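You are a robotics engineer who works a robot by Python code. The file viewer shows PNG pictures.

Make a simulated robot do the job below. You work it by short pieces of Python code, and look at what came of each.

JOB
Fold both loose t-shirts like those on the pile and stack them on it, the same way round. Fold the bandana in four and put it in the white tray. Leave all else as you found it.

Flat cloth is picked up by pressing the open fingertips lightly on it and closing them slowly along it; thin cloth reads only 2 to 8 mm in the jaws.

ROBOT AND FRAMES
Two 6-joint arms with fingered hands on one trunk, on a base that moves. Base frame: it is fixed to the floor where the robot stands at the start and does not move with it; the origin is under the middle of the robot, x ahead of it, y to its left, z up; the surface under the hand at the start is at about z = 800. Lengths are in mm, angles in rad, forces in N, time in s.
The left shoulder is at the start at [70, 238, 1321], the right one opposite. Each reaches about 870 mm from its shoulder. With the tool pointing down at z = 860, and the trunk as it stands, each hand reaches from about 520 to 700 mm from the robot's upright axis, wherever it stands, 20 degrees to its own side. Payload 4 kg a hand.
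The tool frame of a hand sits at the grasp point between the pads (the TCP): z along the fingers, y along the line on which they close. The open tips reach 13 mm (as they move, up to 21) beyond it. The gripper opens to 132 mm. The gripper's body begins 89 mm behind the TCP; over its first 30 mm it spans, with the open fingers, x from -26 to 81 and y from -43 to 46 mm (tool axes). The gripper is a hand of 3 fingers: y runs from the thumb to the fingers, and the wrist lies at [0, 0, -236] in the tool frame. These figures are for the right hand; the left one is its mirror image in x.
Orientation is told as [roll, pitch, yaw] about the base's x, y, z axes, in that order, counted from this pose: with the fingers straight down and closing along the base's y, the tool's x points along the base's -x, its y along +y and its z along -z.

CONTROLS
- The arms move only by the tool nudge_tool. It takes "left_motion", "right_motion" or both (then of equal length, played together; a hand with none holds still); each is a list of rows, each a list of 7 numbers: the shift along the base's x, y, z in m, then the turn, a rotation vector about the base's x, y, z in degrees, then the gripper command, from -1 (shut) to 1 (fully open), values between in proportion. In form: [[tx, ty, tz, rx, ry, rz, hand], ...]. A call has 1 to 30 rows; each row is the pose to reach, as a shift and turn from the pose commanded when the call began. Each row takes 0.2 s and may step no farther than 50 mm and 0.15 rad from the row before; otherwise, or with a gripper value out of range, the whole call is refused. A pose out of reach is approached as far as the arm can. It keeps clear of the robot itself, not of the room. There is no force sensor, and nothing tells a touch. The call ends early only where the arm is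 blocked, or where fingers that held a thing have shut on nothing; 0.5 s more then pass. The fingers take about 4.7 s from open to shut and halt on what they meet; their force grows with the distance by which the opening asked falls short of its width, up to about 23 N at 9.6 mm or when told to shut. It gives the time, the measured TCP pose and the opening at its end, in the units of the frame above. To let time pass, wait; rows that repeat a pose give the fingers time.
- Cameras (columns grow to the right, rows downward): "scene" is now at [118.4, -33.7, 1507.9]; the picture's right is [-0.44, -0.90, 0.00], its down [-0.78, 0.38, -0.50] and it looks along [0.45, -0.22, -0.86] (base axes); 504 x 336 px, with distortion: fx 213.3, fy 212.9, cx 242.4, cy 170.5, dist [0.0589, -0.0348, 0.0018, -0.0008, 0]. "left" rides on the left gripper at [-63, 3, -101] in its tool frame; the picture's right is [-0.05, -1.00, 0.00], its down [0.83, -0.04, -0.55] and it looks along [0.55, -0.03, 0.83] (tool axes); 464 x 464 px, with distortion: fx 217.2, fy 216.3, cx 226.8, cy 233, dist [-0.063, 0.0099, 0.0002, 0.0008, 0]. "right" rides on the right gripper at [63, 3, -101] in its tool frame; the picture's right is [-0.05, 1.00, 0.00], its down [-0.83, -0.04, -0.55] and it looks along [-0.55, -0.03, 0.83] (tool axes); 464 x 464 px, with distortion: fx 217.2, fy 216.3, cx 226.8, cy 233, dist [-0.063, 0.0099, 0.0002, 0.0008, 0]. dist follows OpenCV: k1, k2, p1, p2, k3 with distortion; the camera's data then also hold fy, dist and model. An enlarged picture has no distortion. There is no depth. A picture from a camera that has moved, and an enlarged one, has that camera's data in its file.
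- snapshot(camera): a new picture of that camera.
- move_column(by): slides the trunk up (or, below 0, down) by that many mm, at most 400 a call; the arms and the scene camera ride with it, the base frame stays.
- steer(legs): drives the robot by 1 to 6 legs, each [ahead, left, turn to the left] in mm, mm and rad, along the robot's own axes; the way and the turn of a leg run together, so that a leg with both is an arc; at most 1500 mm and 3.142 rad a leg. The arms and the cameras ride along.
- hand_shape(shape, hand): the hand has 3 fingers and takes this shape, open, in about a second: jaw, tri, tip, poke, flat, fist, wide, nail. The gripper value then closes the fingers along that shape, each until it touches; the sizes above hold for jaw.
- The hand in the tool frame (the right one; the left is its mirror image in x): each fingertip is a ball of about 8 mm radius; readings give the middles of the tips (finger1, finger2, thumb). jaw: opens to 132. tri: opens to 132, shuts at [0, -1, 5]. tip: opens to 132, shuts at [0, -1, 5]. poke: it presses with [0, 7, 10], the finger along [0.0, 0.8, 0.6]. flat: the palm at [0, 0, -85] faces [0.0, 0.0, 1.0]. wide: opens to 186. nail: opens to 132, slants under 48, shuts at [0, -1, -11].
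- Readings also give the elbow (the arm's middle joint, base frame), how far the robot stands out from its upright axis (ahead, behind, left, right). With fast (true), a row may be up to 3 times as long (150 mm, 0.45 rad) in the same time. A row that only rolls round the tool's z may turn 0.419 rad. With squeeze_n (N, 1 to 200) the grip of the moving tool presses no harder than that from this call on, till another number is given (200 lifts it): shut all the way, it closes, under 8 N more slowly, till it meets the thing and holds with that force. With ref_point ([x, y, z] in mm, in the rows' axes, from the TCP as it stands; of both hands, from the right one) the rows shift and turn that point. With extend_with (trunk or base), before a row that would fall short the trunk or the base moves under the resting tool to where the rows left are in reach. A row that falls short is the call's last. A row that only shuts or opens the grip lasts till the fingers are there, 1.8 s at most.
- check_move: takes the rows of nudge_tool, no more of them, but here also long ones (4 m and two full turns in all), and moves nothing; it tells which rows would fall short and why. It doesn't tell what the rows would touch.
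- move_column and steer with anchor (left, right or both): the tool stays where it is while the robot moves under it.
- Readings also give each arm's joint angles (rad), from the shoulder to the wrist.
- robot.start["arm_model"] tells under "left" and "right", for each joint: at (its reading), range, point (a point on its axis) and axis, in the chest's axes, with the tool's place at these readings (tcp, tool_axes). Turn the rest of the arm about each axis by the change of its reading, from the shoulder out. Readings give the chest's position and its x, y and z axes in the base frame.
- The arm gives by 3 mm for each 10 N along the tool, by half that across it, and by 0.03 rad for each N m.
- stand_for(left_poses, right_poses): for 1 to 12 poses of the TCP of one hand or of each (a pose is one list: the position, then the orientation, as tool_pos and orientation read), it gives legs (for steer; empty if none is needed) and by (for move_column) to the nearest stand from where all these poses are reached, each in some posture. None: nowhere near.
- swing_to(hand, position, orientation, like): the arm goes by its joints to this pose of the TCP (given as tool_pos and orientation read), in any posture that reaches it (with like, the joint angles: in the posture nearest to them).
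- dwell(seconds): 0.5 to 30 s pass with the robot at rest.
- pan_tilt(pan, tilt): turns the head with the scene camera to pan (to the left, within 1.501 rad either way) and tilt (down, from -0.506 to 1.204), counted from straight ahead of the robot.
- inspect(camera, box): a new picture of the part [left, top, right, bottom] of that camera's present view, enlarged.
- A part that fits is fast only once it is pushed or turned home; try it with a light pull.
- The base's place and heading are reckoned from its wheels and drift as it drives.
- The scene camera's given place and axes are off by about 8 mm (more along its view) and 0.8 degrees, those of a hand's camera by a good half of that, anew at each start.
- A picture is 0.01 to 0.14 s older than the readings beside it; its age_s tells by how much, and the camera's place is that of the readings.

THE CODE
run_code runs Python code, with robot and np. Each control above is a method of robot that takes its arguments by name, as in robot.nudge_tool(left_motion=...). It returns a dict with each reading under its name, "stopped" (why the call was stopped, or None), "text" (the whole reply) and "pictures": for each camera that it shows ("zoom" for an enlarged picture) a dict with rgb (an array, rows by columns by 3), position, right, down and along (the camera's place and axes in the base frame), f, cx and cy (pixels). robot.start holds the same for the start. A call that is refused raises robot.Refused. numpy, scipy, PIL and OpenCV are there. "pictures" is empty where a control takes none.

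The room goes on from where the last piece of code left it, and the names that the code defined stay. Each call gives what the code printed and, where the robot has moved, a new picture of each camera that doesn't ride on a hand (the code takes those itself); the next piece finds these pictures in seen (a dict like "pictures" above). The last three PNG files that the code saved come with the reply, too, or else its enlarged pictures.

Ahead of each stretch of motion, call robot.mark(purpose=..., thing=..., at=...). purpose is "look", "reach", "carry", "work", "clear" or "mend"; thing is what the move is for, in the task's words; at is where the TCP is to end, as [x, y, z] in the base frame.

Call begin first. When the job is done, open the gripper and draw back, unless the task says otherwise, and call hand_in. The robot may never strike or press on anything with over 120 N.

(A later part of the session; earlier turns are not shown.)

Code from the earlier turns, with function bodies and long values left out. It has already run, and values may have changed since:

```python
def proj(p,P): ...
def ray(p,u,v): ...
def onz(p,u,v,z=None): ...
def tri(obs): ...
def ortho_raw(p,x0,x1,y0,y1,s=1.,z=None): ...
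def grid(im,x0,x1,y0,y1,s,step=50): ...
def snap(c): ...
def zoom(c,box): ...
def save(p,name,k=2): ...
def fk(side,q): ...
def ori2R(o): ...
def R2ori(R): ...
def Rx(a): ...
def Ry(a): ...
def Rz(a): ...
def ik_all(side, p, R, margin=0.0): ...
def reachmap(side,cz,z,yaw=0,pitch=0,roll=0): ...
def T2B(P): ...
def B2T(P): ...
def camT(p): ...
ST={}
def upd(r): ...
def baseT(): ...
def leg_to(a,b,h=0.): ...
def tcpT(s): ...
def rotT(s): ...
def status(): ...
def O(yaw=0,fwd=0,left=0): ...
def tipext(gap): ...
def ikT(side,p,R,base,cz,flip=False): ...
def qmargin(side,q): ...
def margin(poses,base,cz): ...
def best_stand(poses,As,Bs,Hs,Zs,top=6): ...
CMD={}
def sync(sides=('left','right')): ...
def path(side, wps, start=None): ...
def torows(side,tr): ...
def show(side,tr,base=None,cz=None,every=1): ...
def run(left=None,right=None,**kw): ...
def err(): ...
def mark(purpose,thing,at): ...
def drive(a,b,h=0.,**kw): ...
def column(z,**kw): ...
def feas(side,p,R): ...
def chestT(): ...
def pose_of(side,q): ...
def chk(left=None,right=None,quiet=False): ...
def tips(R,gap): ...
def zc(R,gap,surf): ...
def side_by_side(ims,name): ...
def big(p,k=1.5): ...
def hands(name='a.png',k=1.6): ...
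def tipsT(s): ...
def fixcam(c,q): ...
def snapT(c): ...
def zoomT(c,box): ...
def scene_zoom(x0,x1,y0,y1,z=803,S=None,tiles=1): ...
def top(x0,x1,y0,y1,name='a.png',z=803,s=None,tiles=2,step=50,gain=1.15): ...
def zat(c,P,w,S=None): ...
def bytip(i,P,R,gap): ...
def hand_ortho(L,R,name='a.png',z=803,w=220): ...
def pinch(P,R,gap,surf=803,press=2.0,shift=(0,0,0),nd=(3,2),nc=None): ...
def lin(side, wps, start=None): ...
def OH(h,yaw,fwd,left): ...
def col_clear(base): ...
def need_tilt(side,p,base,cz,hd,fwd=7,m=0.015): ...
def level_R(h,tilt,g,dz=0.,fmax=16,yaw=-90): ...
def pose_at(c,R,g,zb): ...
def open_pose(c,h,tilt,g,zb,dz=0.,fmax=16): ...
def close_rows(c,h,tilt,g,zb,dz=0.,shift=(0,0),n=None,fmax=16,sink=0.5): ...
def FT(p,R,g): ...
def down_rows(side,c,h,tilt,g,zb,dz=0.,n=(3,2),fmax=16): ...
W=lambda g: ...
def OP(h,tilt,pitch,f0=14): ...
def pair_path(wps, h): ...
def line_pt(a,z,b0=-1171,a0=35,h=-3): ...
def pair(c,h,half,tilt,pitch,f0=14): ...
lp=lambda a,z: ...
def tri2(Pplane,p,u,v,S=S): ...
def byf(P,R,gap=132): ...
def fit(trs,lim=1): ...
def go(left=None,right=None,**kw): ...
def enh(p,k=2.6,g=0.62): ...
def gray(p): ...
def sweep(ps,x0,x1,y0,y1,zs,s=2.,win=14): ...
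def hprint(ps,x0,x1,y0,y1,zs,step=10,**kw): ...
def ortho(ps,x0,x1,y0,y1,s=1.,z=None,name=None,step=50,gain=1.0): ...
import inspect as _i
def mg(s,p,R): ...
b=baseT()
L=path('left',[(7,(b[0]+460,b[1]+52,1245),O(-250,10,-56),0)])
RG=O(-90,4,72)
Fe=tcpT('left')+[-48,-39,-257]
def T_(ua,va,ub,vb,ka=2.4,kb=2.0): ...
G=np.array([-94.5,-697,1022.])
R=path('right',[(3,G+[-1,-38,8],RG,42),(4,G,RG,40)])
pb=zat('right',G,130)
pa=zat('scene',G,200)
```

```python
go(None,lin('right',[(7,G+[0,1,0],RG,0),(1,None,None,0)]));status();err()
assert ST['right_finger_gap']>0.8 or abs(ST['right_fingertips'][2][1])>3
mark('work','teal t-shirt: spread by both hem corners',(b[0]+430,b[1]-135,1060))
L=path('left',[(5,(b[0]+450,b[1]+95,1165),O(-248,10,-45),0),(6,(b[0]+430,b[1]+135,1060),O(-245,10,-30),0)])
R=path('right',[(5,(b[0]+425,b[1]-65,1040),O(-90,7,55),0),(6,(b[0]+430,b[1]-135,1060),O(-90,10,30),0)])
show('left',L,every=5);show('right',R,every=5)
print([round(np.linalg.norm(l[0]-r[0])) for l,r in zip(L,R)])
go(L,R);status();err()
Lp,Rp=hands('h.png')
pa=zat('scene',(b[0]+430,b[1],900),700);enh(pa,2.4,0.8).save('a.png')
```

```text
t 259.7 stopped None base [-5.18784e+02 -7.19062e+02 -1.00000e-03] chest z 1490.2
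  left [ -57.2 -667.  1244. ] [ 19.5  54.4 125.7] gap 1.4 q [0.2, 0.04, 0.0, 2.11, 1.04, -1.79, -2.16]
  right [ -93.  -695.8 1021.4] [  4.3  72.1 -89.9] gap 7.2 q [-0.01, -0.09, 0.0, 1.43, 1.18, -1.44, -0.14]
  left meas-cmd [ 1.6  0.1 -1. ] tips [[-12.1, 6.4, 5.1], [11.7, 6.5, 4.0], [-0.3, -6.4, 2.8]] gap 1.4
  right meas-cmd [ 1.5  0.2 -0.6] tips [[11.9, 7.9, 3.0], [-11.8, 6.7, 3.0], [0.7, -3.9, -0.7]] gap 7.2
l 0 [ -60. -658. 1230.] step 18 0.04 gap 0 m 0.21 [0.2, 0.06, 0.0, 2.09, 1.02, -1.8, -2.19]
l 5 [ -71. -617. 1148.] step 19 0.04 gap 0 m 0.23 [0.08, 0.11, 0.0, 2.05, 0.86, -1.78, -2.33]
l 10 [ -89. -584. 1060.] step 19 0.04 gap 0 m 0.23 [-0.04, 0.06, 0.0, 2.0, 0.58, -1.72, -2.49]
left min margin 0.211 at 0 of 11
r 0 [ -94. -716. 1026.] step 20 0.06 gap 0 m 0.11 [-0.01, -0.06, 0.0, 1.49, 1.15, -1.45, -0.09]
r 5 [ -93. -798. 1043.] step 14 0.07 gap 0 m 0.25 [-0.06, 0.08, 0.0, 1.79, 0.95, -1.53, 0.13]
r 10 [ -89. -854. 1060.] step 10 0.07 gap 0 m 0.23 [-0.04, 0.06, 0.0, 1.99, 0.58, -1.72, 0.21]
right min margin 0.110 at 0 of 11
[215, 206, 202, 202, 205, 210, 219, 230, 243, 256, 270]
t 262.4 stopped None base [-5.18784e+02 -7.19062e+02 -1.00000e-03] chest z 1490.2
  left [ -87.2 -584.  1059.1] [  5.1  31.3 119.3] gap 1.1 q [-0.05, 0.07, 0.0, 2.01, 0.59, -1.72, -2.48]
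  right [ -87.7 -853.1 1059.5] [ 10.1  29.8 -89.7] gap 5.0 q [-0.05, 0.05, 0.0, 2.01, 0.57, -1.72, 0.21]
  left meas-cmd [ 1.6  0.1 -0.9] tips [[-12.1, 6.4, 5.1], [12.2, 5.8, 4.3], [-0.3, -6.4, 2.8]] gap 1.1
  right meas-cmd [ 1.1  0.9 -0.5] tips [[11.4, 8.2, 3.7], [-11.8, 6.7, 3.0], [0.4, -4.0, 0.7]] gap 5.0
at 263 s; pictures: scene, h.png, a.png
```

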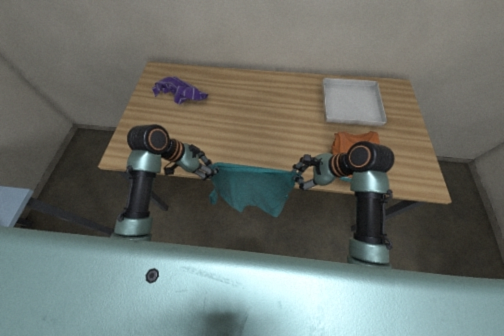

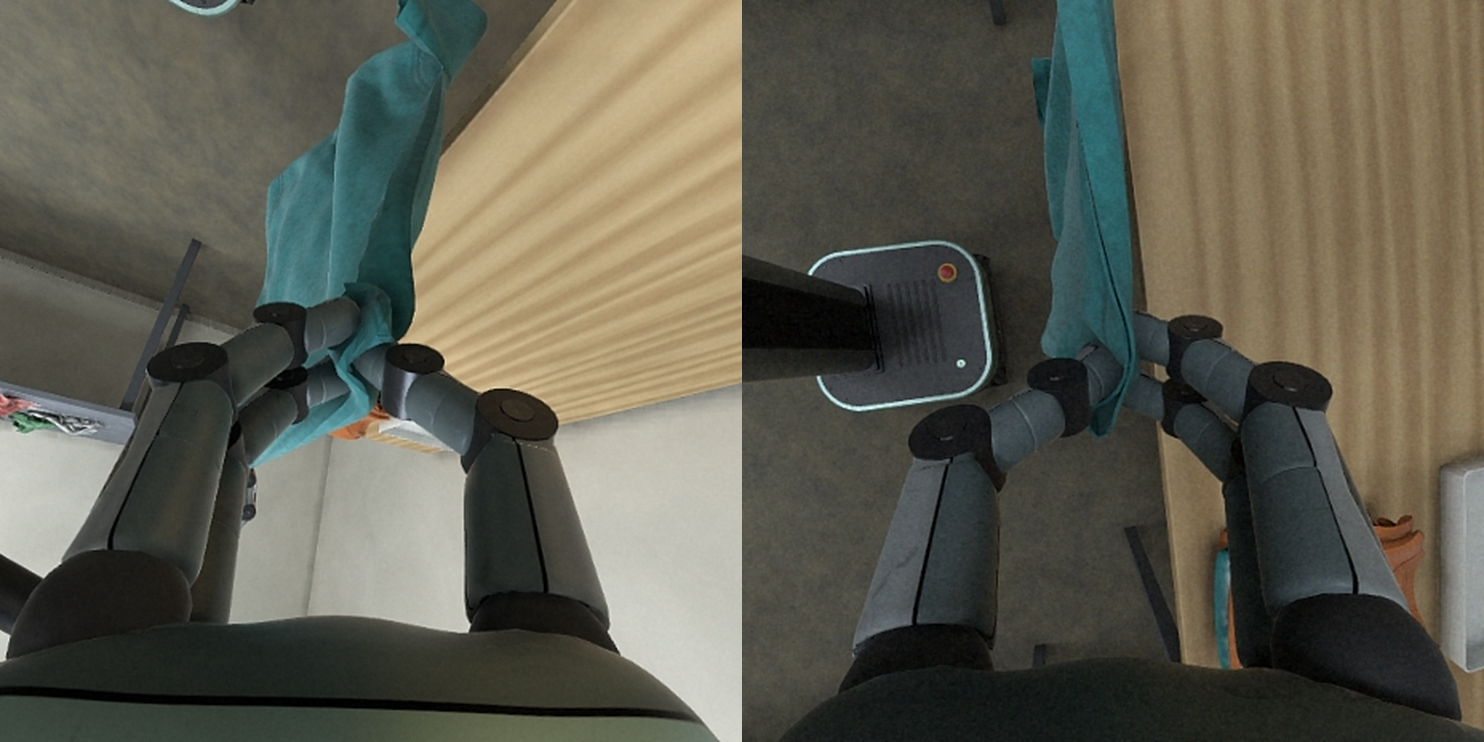

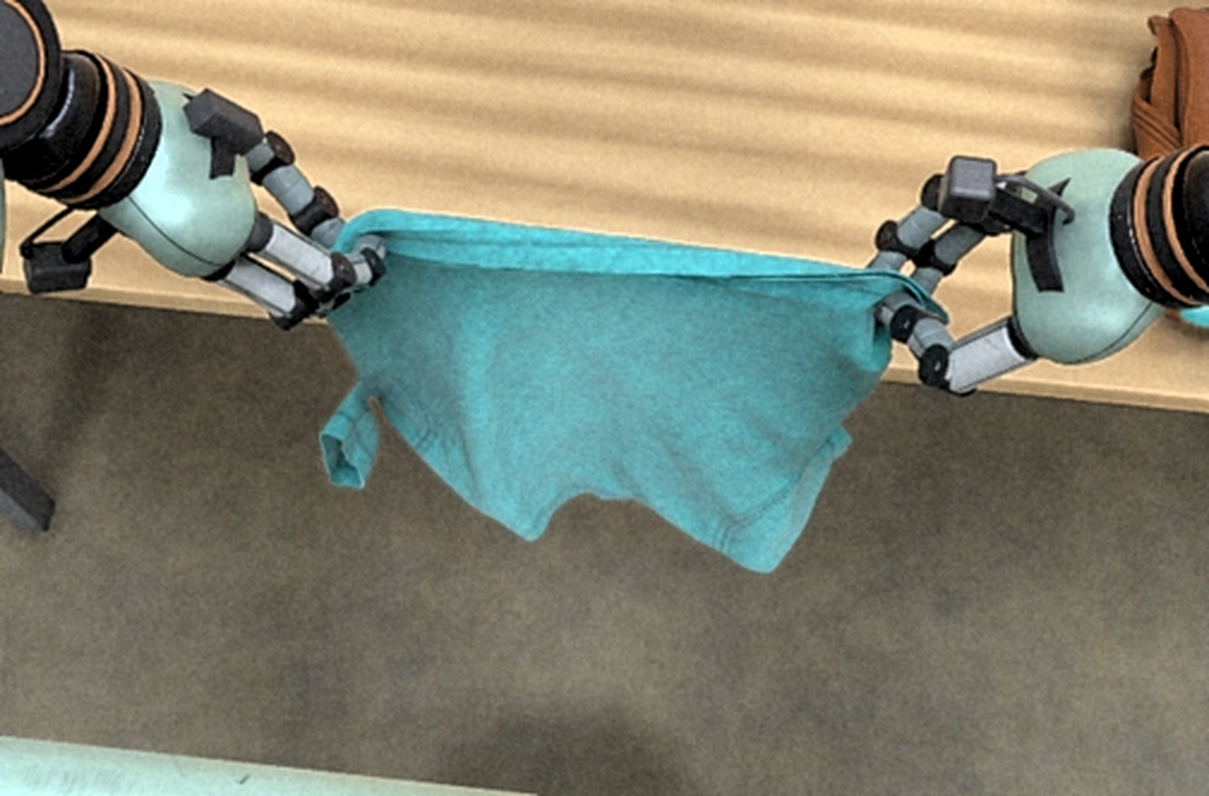

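```python
pb=zat('right',(-70,-900,720),420);enh(pb,1.6,0.8).save('b.png')
pc=zoomT('left',[180,0,340,160]);enh(pc,1.6,0.8).save('c.png')
pa=zat('scene',(-80,-860,740),300);enh(pa,2,0.8).save('a.png')
for cz in (1300,1340,1380):
    for x in (560,600,640):
        print(cz,x,[(f,l,round(float(qmargin('left',ikT('left',(x,135,825),O(-245,f,-l),(0,0,0),cz))),2),round(float(qmargin('right',ikT('right',(x,-135,825),O(-90,f,l),(0,0,0),cz))),2)) for f in (5,15) for l in (15,25)])
```

```text
1300 560 [(5, 15, 0.07, 0.07), (5, 25, 0.16, 0.16), (15, 15, 0.05, 0.05), (15, 25, 0.15, 0.15)]
1300 600 [(5, 15, 0.08, 0.08), (5, 25, 0.16, 0.16), (15, 15, 0.07, 0.07), (15, 25, 0.15, 0.15)]
1300 640 [(5, 15, 0.09, 0.09), (5, 25, 0.16, 0.16), (15, 15, 0.08, 0.08), (15, 25, 0.16, 0.16)]
1340 560 [(5, 15, 0.08, 0.08), (5, 25, 0.16, 0.16), (15, 15, 0.06, 0.06), (15, 25, 0.15, 0.15)]
1340 600 [(5, 15, 0.09, 0.09), (5, 25, 0.16, 0.16), (15, 15, 0.07, 0.07), (15, 25, 0.16, 0.16)]
1340 640 [(5, 15, 0.1, 0.1), (5, 25, 0.1, 0.1), (15, 15, 0.09, 0.09), (15, 25, 0.16, 0.16)]
1380 560 [(5, 15, 0.08, 0.08), (5, 25, 0.16, 0.16), (15, 15, 0.07, 0.07), (15, 25, 0.16, 0.16)]
1380 600 [(5, 15, 0.1, 0.1), (5, 25, 0.16, 0.16), (15, 15, 0.08, 0.08), (15, 25, 0.16, 0.16)]
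1380 640 [(5, 15, -1.0, -1.0), (5, 25, -1.0, -1.0), (15, 15, 0.09, 0.09), (15, 25, 0.16, 0.16)]
at 265 s; pictures: b.png, c.png, a.png
```

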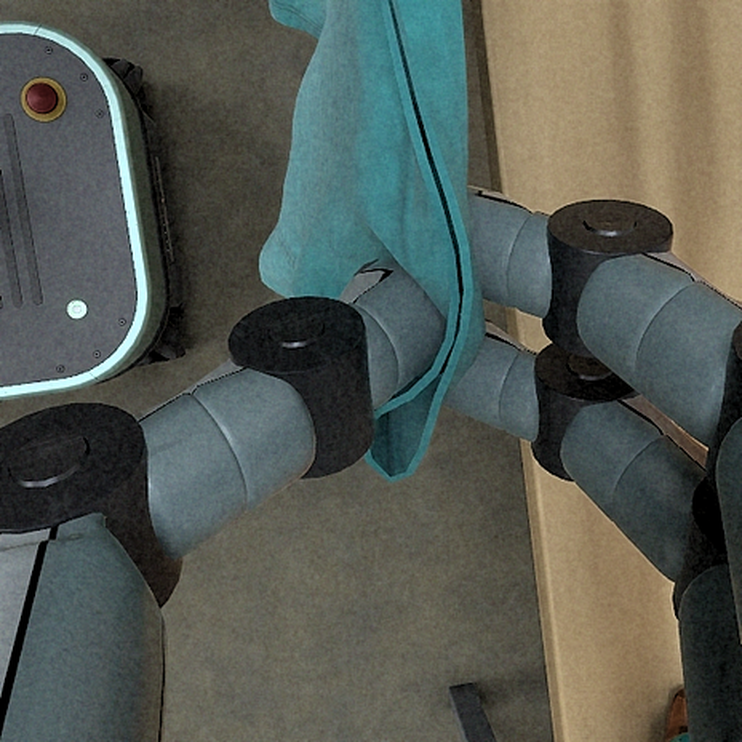

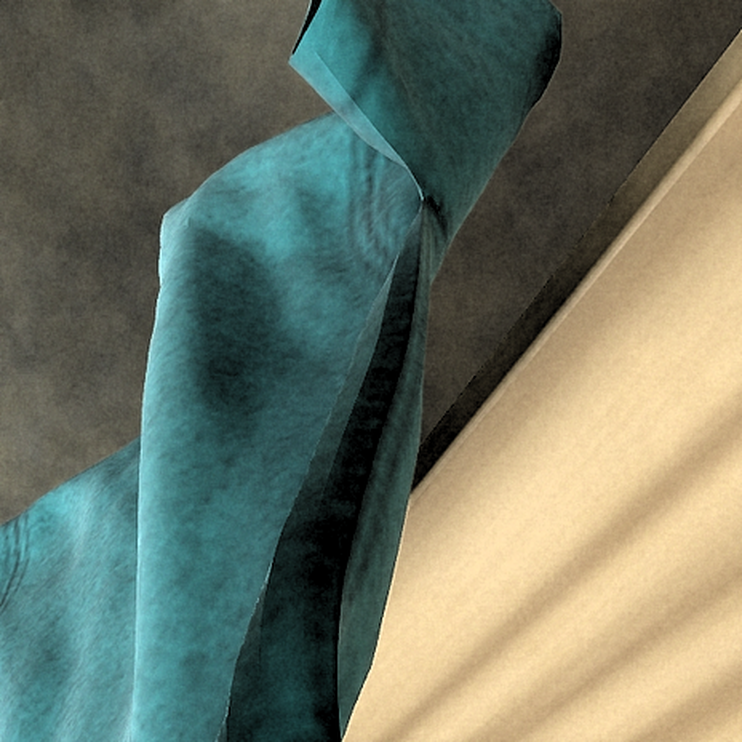

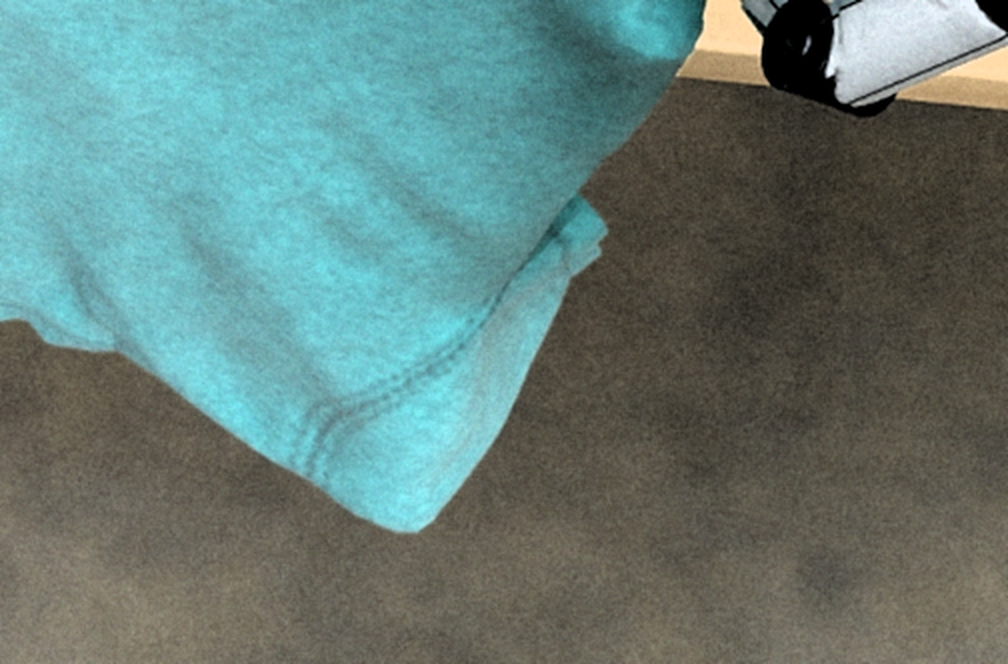

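```python
mark('work','teal t-shirt: draw it flat onto the table, face down',(475,-855,822))
column(1365);status()
b=baseT()
L=path('left',[(4,(b[0]+510,b[1]+136,895),O(-250,8,-27),0),(4,(b[0]+600,b[1]+136,842),O(-255,6,-23),0)])
R=path('right',[(4,(b[0]+510,b[1]-136,895),O(-90,8,27),0),(4,(b[0]+600,b[1]-136,842),O(-90,6,23),0)])
show('left',L,every=0);show('right',R,every=0)
go(L,R);status()
drive(b[0]+130,-720,0);status()
Lp,Rp=hands('h.png')
pa=zat('scene',(80,-720,780),700);enh(pa,2.4,0.8).save('a.png')
```

```text
t 266.9 stopped None base [-5.18784e+02 -7.19062e+02 -1.00000e-03] chest z 1364.8
  left [ -87.  -585.1  935. ] [  5.1  31.2 119.3] gap 1.1 q [-0.05, 0.07, 0.0, 2.01, 0.59, -1.72, -2.48]
  right [ -87.3 -853.8  934.9] [ 10.2  29.9 -89.7] gap 5.0 q [-0.05, 0.06, 0.0, 2.01, 0.58, -1.73, 0.21]
left min margin 0.105 at 7 of 8
right min margin 0.149 at 7 of 8
t 269.1 stopped None base [-5.18784e+02 -7.19062e+02 -1.00000e-03] chest z 1364.8
  left [  79.7 -582.9  842.2] [  0.3  23.5 106.2] gap 1.1 q [0.52, -0.02, 0.0, 1.01, 0.38, -1.42, -2.89]
  right [  80.3 -855.6  841.7] [  5.7  22.9 -90.1] gap 5.0 q [0.53, -0.02, 0.0, 1.0, 0.38, -1.42, -0.0]
t 271.0 stopped None base [-3.83789e+02 -7.17200e+02 -2.00000e-03] chest z 1364.8
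  left [ 212.8 -582.5  840.8] [  0.5  23.4 106.4] gap 1.1 q [0.52, -0.02, 0.0, 1.01, 0.38, -1.42, -2.89]
  right [ 213.5 -855.   841.1] [  5.6  22.9 -90.1] gap 5.0 q [0.53, -0.02, 0.0, 1.0, 0.38, -1.43, -0.0]
at 272 s; pictures: scene, h.png, a.png
```

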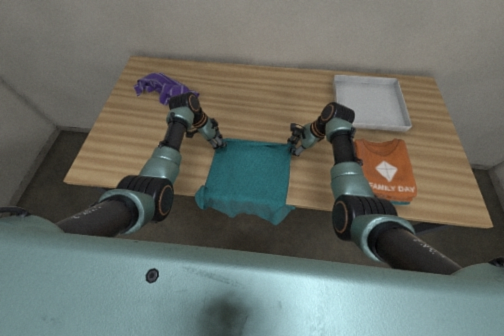

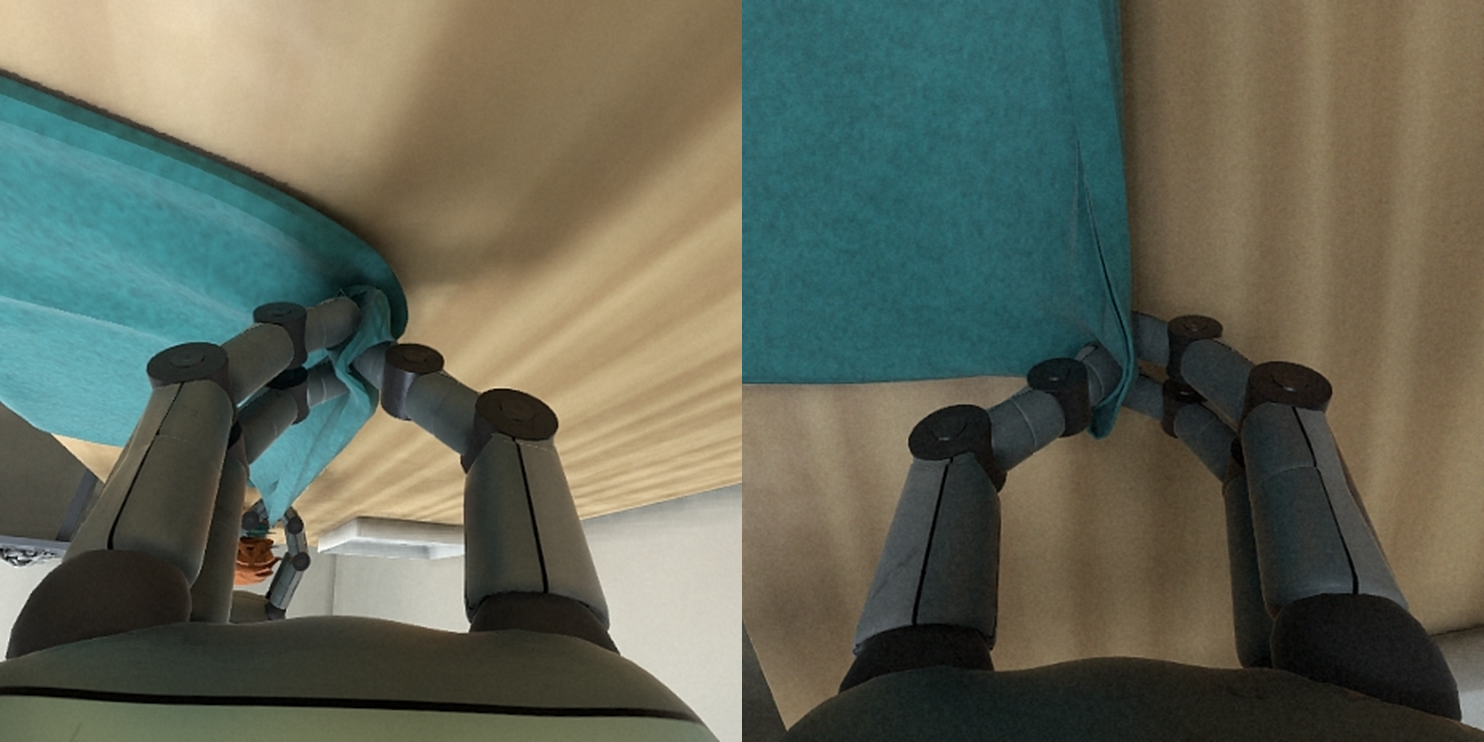

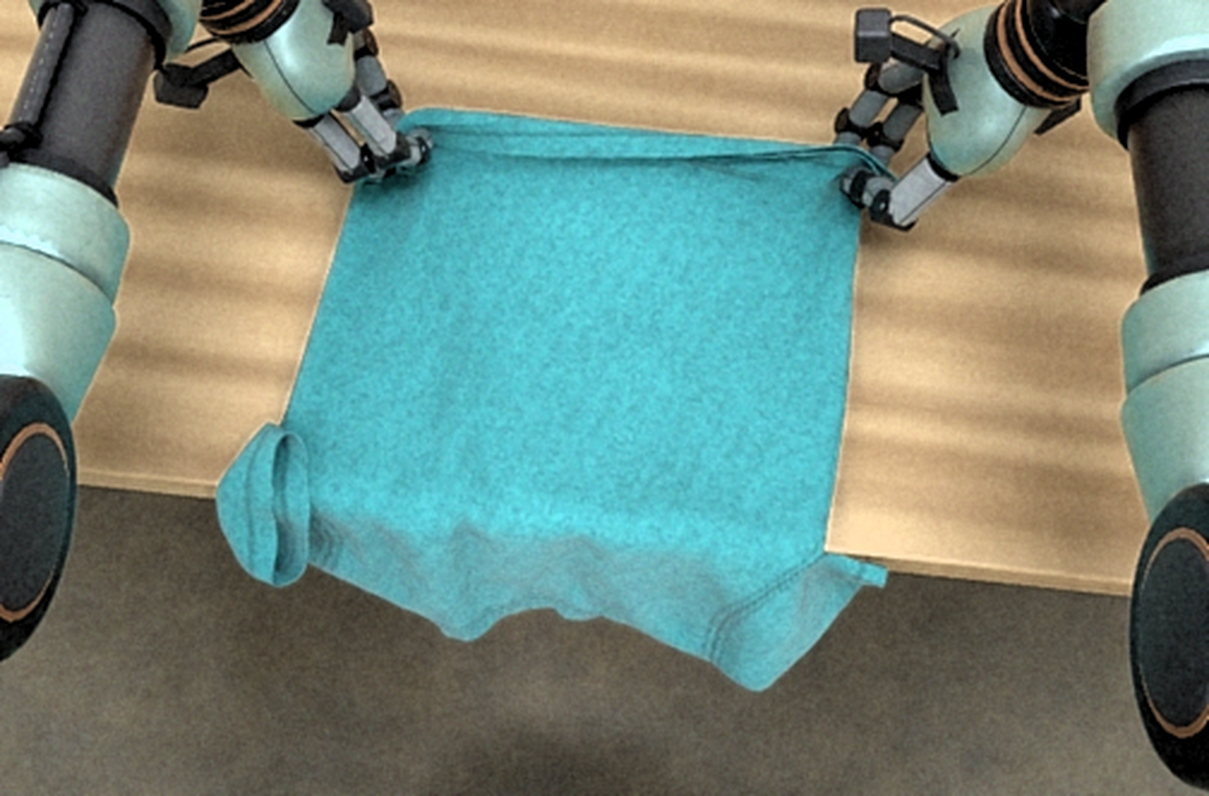

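```python
b=baseT();drive(b[0]+245,-720,0);status()
ps=top(-60,560,-1080,-380,'a.png',gain=1.6)
Lp,Rp=hands('h.png')
```

```text
t 275.0 stopped None base [-1.37382e+02 -7.27054e+02  2.00000e-03] chest z 1364.8
  left [ 460.9 -585.2  841.1] [  0.4  23.4 106.4] gap 1.1 q [0.52, -0.02, 0.0, 1.01, 0.38, -1.42, -2.89]
  right [ 461.9 -856.7  841.3] [  5.6  22.9 -90. ] gap 5.0 q [0.53, -0.02, 0.0, 1.0, 0.38, -1.42, -0.0]
at 275 s; pictures: scene, a.png, h.png
```

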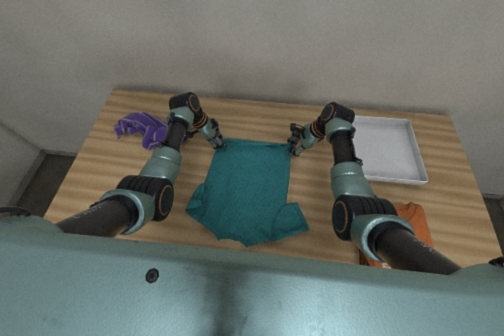

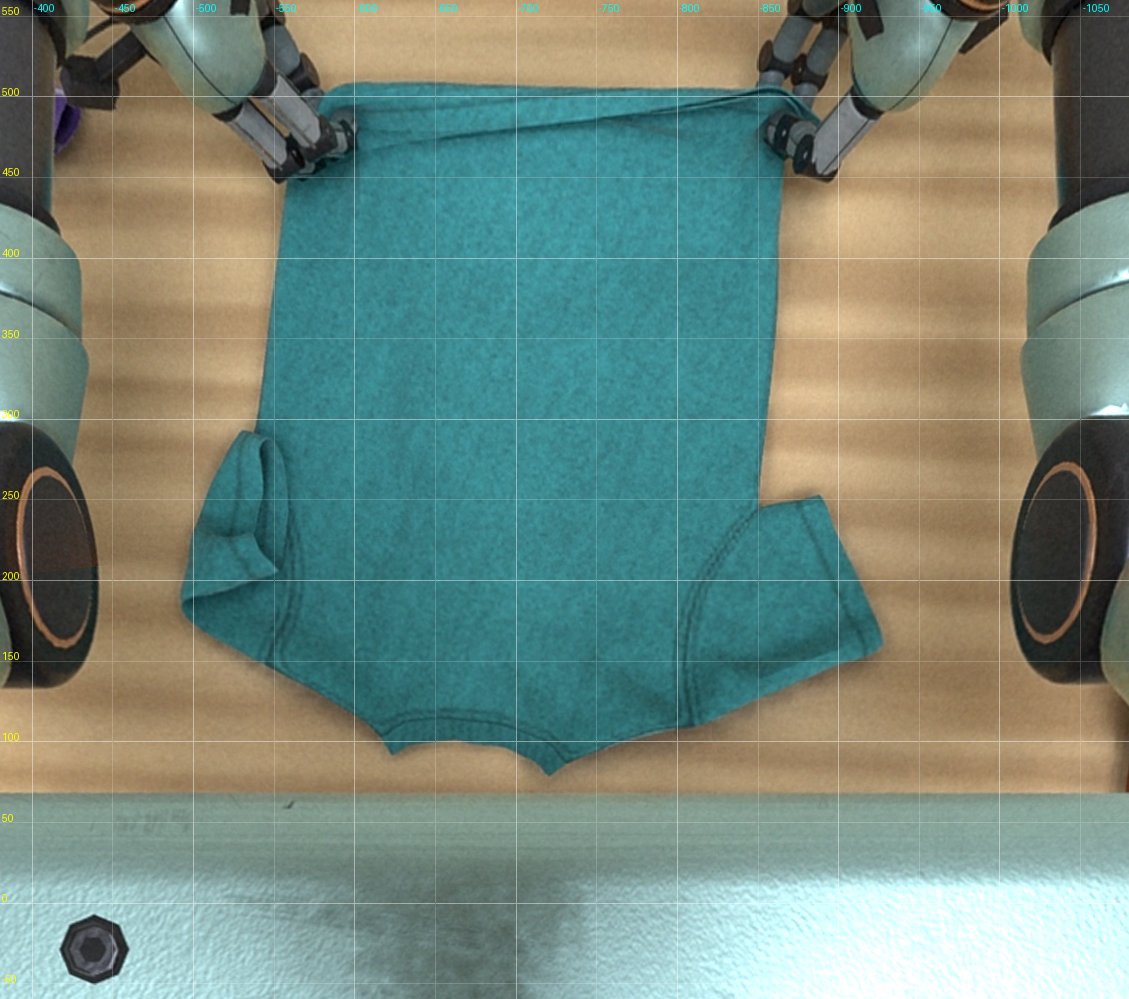

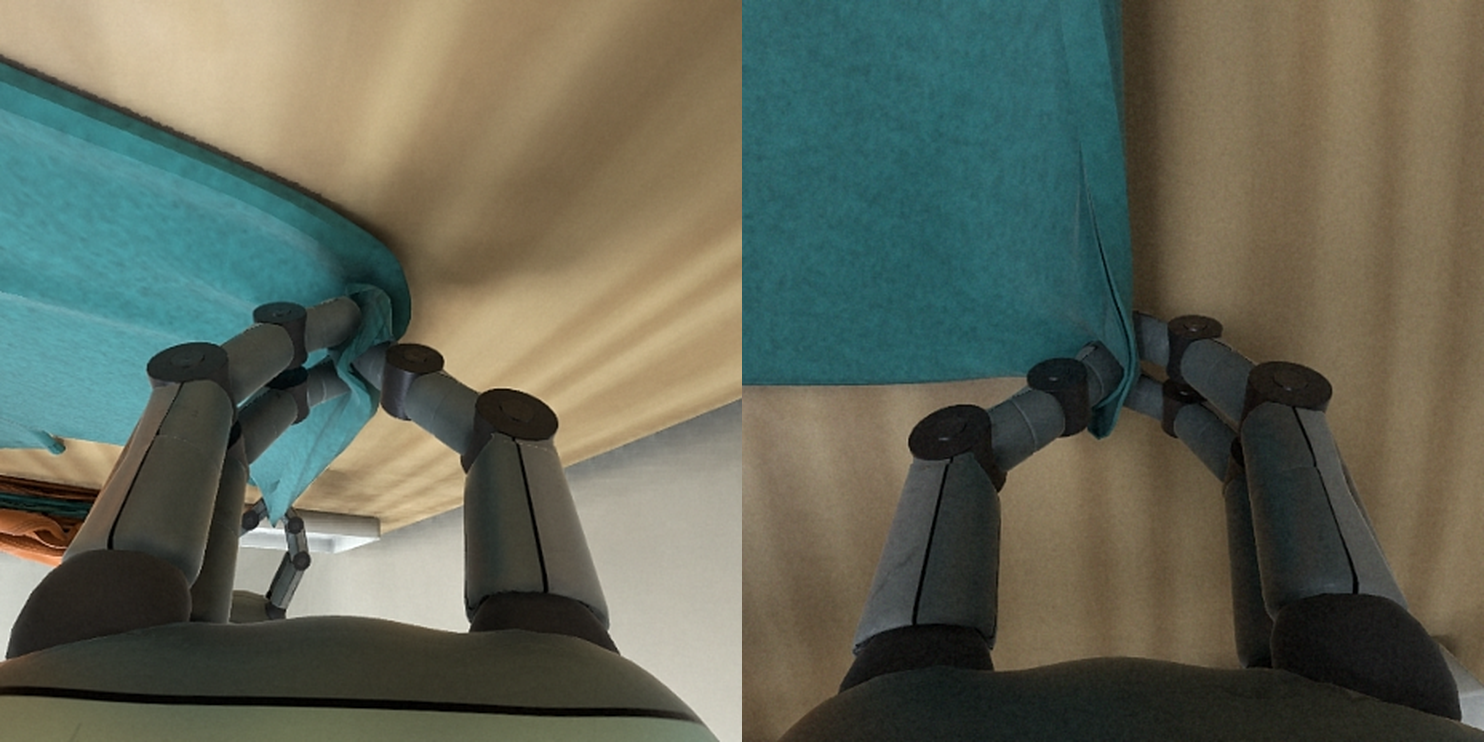

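```python
pl,Rl=CMD['left'];pr_,Rr=CMD['right']
print(pl,pr_)
for s in('left','right'):print(np.round(tipsT(s),1))
mark('clear','teal t-shirt hem',pr_+[50,-20,70])
Rl2=O(-255,14,-21);Rr2=O(-90,14,21)
def zlow(R,g,idx): return min(tips(R,g)[i][2] for i in idx)-8
print(zlow(Rl2,3,(0,1,2)),zlow(Rl2,30,(0,1)),zlow(Rr2,30,(2,)),zlow(Rr2,30,(0,1)))
zl=808-zlow(Rl2,30,(0,1));zr=max(808-zlow(Rr2,30,(2,)),803-zlow(Rr2,30,(0,1)))
print(zl,zr)
L=lin('left',[(3,[pl[0]+8,pl[1],zl+1],Rl2,0),(6,[pl[0]+22,pl[1]+2,zl],Rl2,32),(5,[pl[0]+75,pl[1]+14,zl+1],O(-255,18,-20),32),(3,[pl[0]+80,pl[1]+30,zl+60],O(-250,20,-18),32)])
R=lin('right',[(3,[pr_[0]+8,pr_[1],zr+1],Rr2,0),(6,[pr_[0]+20,pr_[1]-2,zr],Rr2,32),(5,[pr_[0]+62,pr_[1]-8,zr+1],O(-90,18,20),32),(3,[pr_[0]+70,pr_[1]-30,zr+60],O(-90,20,18),32)])
show('left',L,every=4);show('right',R,every=4);print(chk(L,R))
```

```text
[ 460.92821943 -585.17287748  841.1       ] [ 461.9466644 -856.737258   841.3      ]
[[ 452.2 -578.3  831.6]
 [ 459.  -599.2  842. ]
 [ 467.3 -584.2  838.4]]
[[ 470.5 -845.1  843.1]
 [ 468.9 -866.7  834.6]
 [ 458.  -855.9  840.5]]
-18.575940742465406 -20.268912602972655 -17.04388150721141 -11.635029315491554
828.2689126029727 825.0438815072114
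l 0 [ 464. -585.  837.] step 5 0.05 gap 0 m 0.11 [0.52, -0.02, 0.0, 0.99, 0.37, -1.36, -2.9]
l 4 [ 474. -585.  829.] step 2 0.00 gap 11 m 0.11 [0.48, -0.03, 0.0, 1.02, 0.35, -1.25, -2.89]
l 8 [ 483. -583.  828.] step 2 0.00 gap 32 m 0.10 [0.52, -0.02, 0.0, 0.95, 0.35, -1.23, -2.9]
l 12 [ 525. -574.  829.] step 11 0.01 gap 32 m 0.05 [0.67, -0.01, 0.0, 0.69, 0.37, -1.08, -2.95]
l 16 [ 541. -555.  888.] step 20 0.03 gap 32 m 0.17 [0.64, 0.0, 0.0, 0.94, 0.32, -1.23, -2.79]
left min margin 0.033 at 13 of 17
r 0 [ 465. -857.  836.] step 6 0.05 gap 0 m 0.13 [0.53, -0.04, 0.0, 0.97, 0.36, -1.35, -0.01]
r 4 [ 474. -857.  826.] step 2 0.00 gap 11 m 0.12 [0.48, -0.05, 0.0, 1.0, 0.33, -1.24, -0.01]
r 8 [ 482. -859.  825.] step 2 0.00 gap 32 m 0.13 [0.52, -0.04, 0.0, 0.95, 0.33, -1.22, -0.01]
r 12 [ 516. -864.  826.] step 8 0.01 gap 32 m 0.13 [0.62, -0.04, 0.0, 0.77, 0.34, -1.09, -0.04]
r 16 [ 532. -887.  885.] step 21 0.02 gap 32 m 0.15 [0.6, -0.02, 0.0, 1.0, 0.29, -1.24, 0.02]
right min margin 0.120 at 2 of 17
every row is in reach
True
at 275 s; pictures: scene
```

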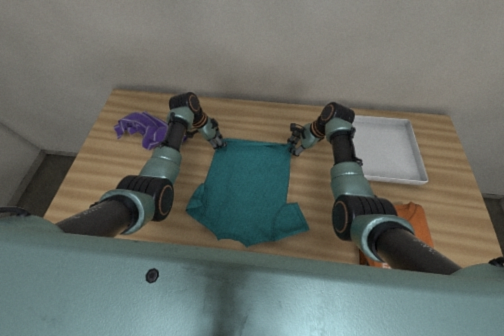

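```python
go(L,R);status()
ps=top(60,620,-1040,-400,'a.png',gain=1.6)
Lp,Rp=hands('h.png')
```

```text
t 279.3 stopped None base [-1.37382e+02 -7.27054e+02  2.00000e-03] chest z 1364.8
  left [ 540.4 -554.9  888.1] [-12.6  23.6 110.7] gap 30.6 q [0.61, -0.0, 0.0, 1.0, 0.3, -1.26, -2.78]
  right [ 531.5 -886.8  885.5] [ 19.9  18.2 -90.2] gap 31.0 q [0.56, -0.01, 0.0, 1.06, 0.3, -1.27, 0.03]
at 280 s; pictures: scene, a.png, h.png
```

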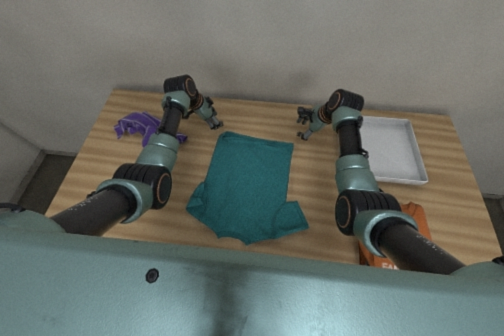

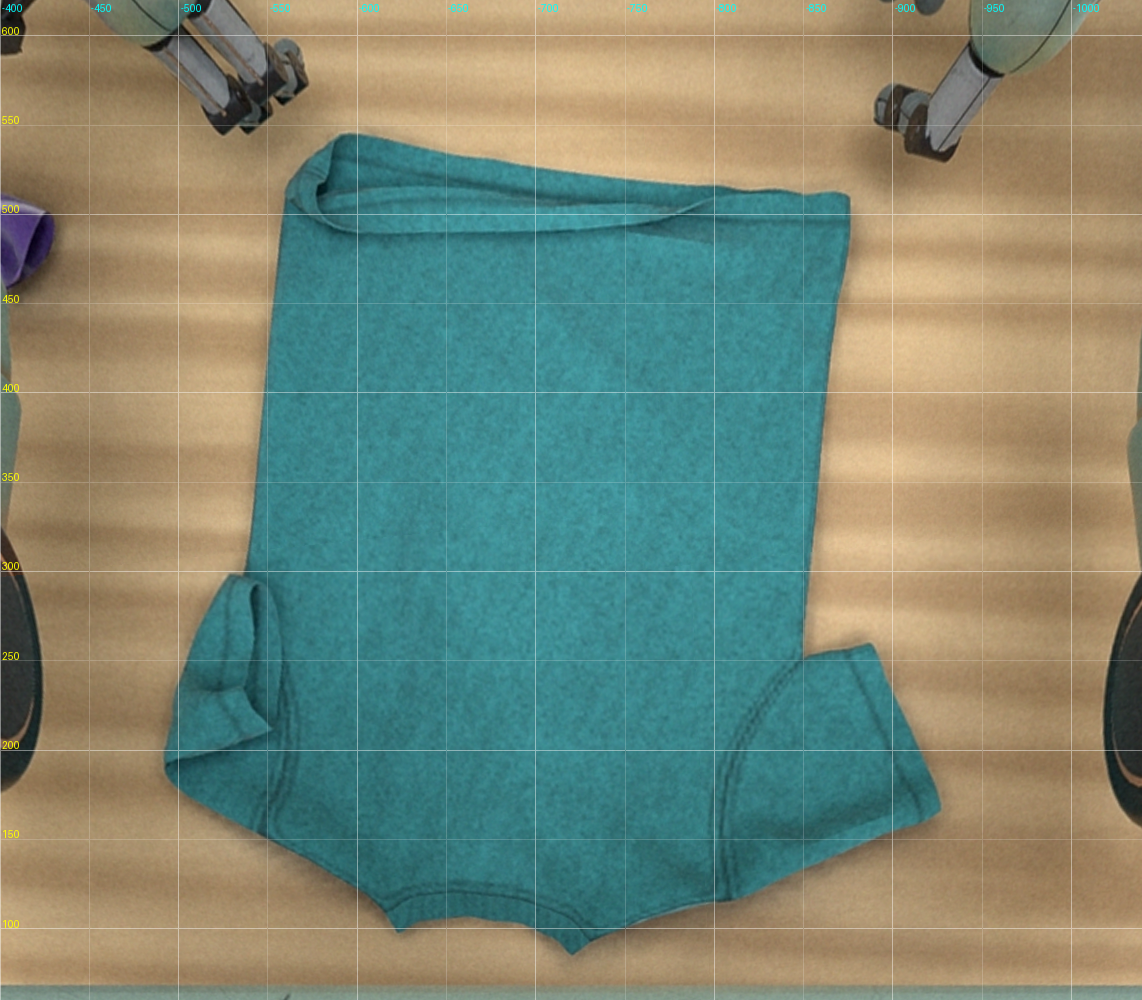

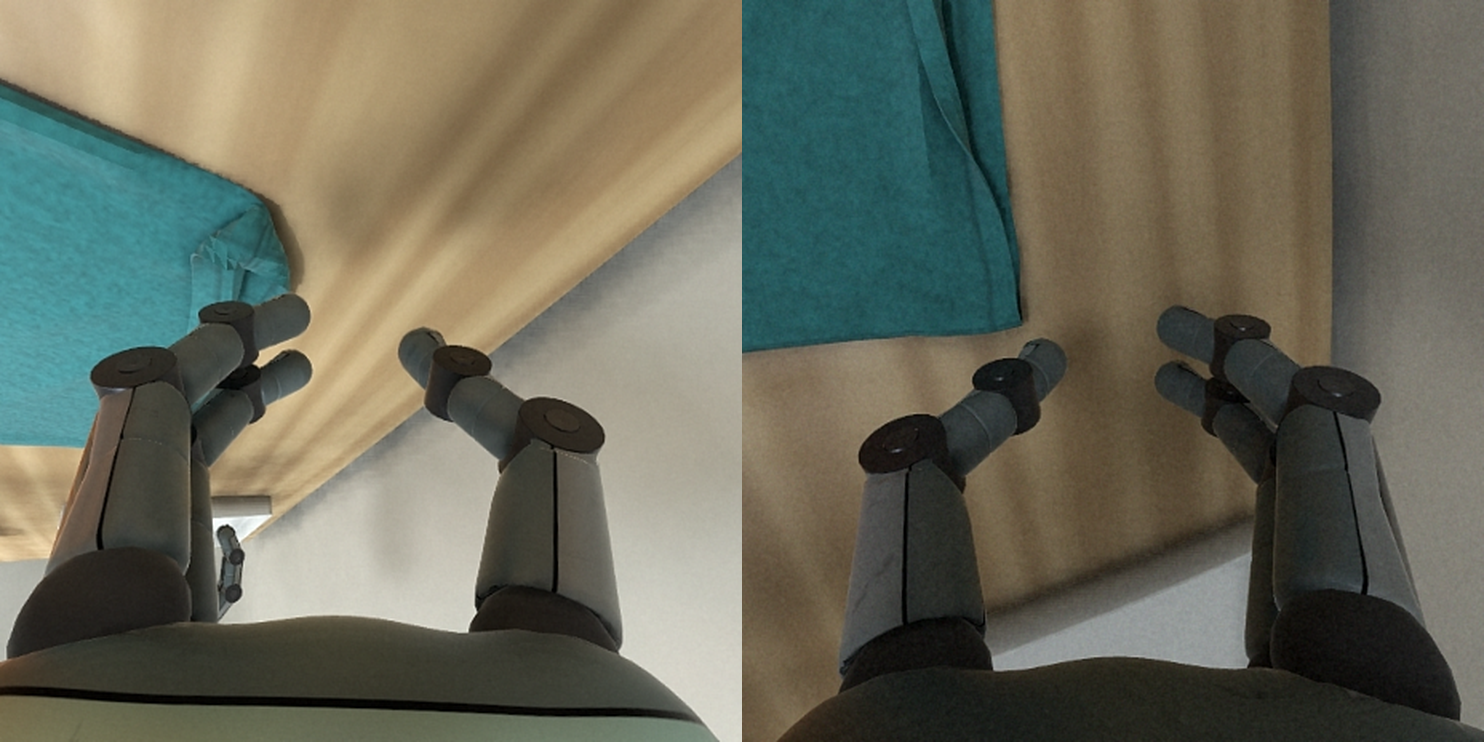

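```python
pa=zat('scene',(510,-620,810),200);enh(pa,2.4,0.9).save('a.png')
pb=zat('left',(520,-585,810),110);enh(pb,2,0.9).save('b.png')
pc=zat('scene',(230,-530,810),220);enh(pc,2.4,0.9).save('c.png')
```

```text
at 280 s; pictures: a.png, b.png, c.png
```

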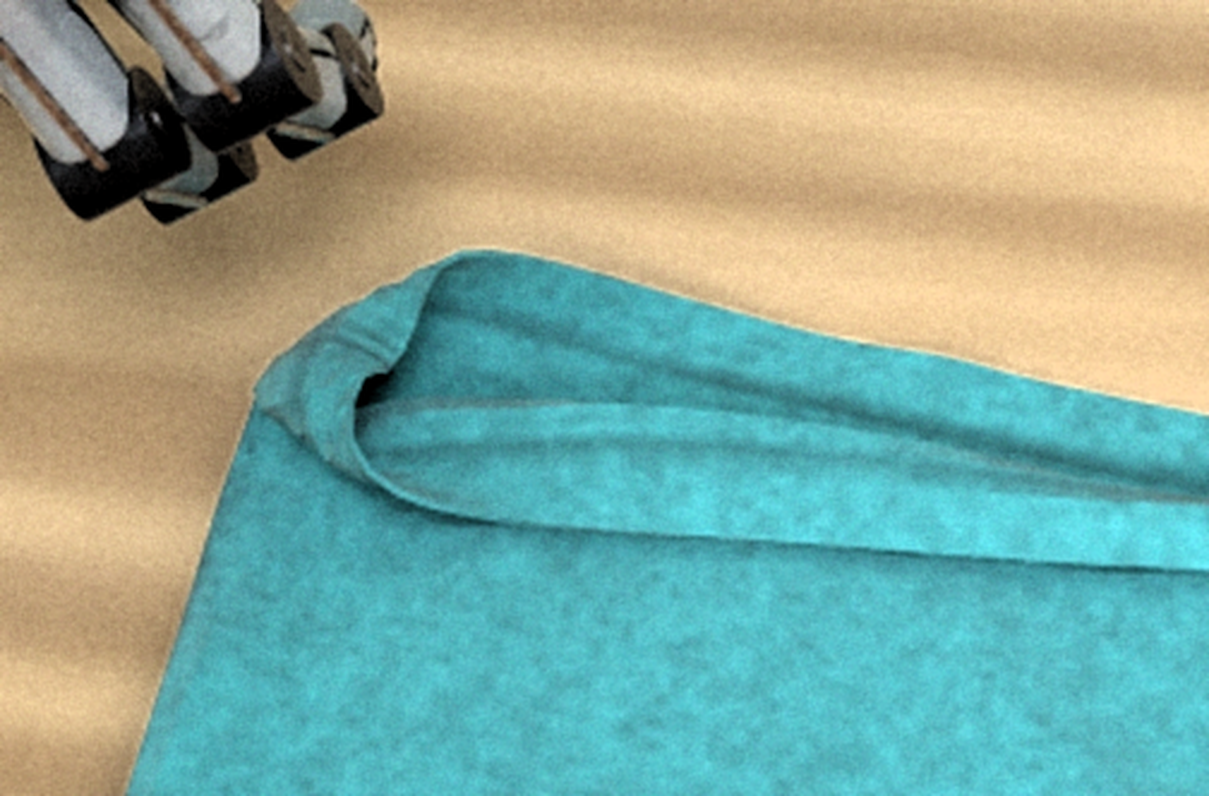

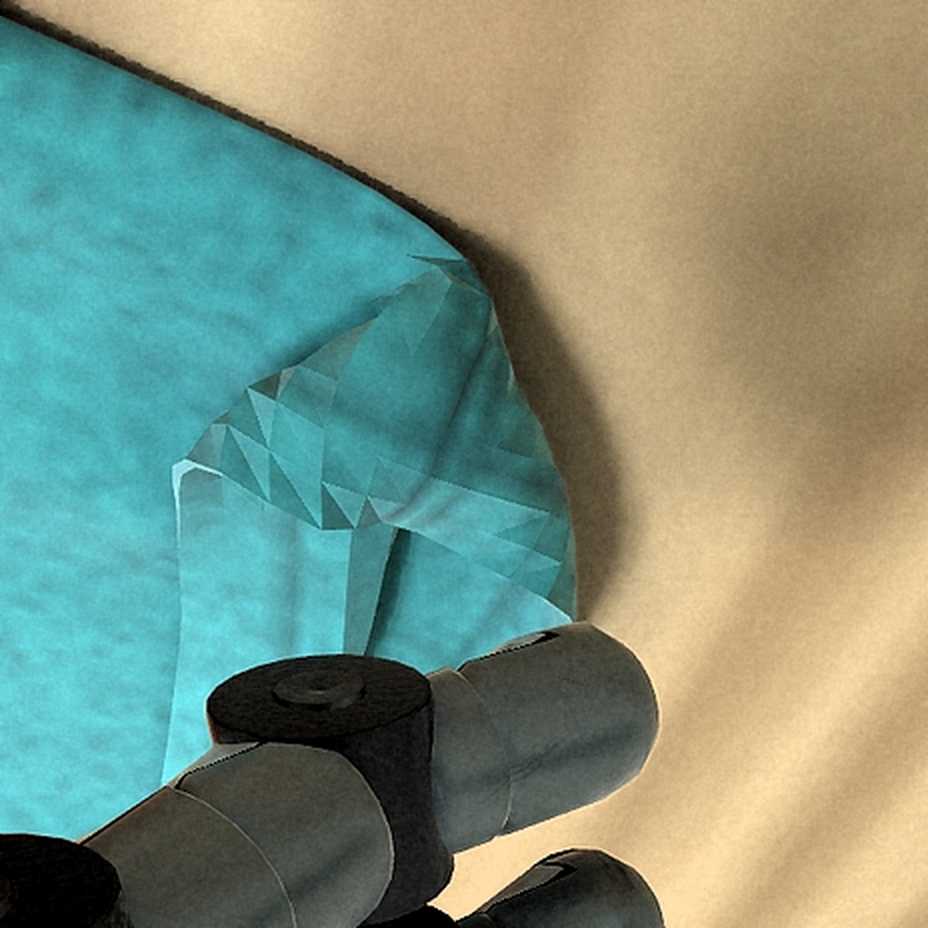

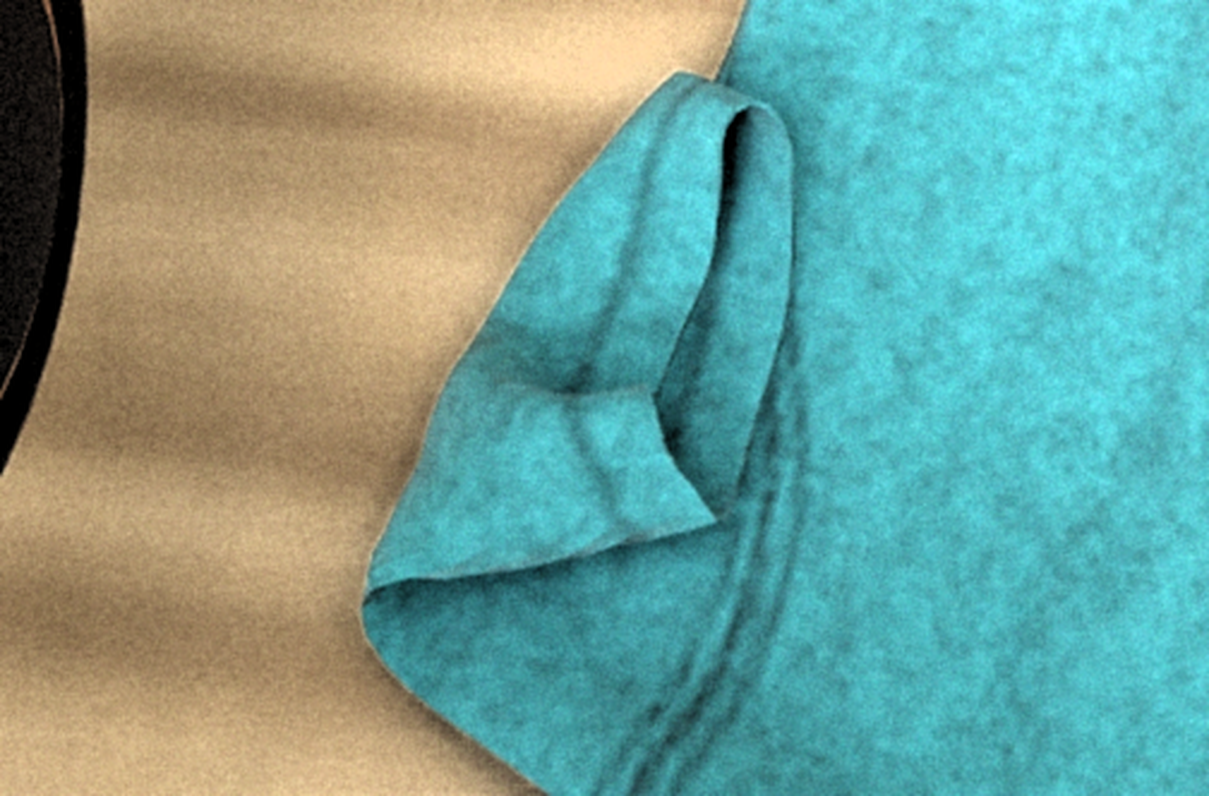

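```python
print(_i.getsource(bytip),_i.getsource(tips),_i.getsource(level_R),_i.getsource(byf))
print(T_(355,465,175,465),T_(258,395,450,258),T_(395,368,390,522))
RS=O(-245,24,-19)
t=tips(RS,32);print(t.round(1));i0=int(np.argmin(t[:2,2]))
def at(P): return np.array(P,float)-t[i0]
L=path('left',[(4,at((478,-586,850)),RS,32),(2,at((470,-588,815)),RS,32)])
L+=lin('left',[(2,at((484,-584,812.5)),RS,32),(4,at((520,-572,814)),RS,32),(3,at((556,-556,816)),RS,32),(2,at((560,-545,860)),RS,32)],L[-1])
show('left',L,every=3);print(chk(L))
```

```text
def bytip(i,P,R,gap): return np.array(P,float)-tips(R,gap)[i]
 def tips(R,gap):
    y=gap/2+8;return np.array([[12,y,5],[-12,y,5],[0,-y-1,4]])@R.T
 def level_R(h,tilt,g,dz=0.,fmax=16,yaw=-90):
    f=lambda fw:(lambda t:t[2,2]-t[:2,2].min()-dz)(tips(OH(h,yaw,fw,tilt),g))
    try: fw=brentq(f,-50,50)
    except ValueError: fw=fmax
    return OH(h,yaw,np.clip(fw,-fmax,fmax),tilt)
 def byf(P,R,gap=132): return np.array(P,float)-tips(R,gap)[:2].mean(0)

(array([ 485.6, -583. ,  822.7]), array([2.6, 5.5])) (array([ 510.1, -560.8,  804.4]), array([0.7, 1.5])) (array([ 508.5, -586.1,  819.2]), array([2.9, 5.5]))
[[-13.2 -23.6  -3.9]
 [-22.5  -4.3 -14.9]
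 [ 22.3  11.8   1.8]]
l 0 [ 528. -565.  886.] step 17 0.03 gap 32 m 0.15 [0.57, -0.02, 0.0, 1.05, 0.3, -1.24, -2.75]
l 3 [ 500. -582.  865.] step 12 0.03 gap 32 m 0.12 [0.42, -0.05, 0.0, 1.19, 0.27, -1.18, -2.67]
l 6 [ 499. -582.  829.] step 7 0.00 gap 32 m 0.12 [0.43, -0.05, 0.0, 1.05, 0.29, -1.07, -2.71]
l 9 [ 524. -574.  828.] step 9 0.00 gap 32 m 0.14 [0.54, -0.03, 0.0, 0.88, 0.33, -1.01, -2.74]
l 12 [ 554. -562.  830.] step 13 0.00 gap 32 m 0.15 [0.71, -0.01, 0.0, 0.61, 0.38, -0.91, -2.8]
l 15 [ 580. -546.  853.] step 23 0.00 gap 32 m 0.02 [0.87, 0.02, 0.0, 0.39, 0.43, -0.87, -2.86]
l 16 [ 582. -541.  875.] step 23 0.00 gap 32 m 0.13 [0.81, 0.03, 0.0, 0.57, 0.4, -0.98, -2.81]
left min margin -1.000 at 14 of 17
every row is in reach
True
at 280 s; pictures: scene
```

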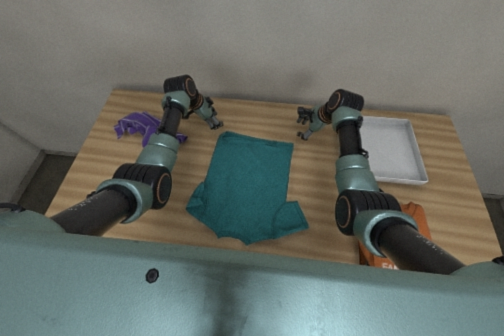

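```python
mark('work','teal t-shirt: smooth the hem corner',at((546,-562,819)))
L=path('left',[(4,at((474,-586,856)),RS,32),(2,at((464,-590,821)),RS,32)])
L+=lin('left',[(2,at((484,-584,817.5)),RS,32),(4,at((520,-572,817)),RS,32),(3,at((547,-561,818)),RS,32),(3,at((535,-535,880)),RS,32)],L[-1])
show('left',L,every=0);go(L);status()
ps=top(380,620,-920,-480,'a.png',gain=1.6)
```

```text
left min margin 0.016 at 14 of 18
t 283.9 stopped None base [-1.37382e+02 -7.27054e+02  2.00000e-03] chest z 1364.8
  left [ 556.9 -530.6  895.1] [-13.6  27.3 115.6] gap 30.6 q [0.61, 0.05, 0.0, 0.99, 0.38, -1.19, -2.73]
  right [ 531.8 -886.8  885.2] [ 19.9  18.2 -90.1] gap 31.0 q [0.56, -0.01, 0.0, 1.06, 0.3, -1.27, 0.03]
at 284 s; pictures: scene, a.png
```

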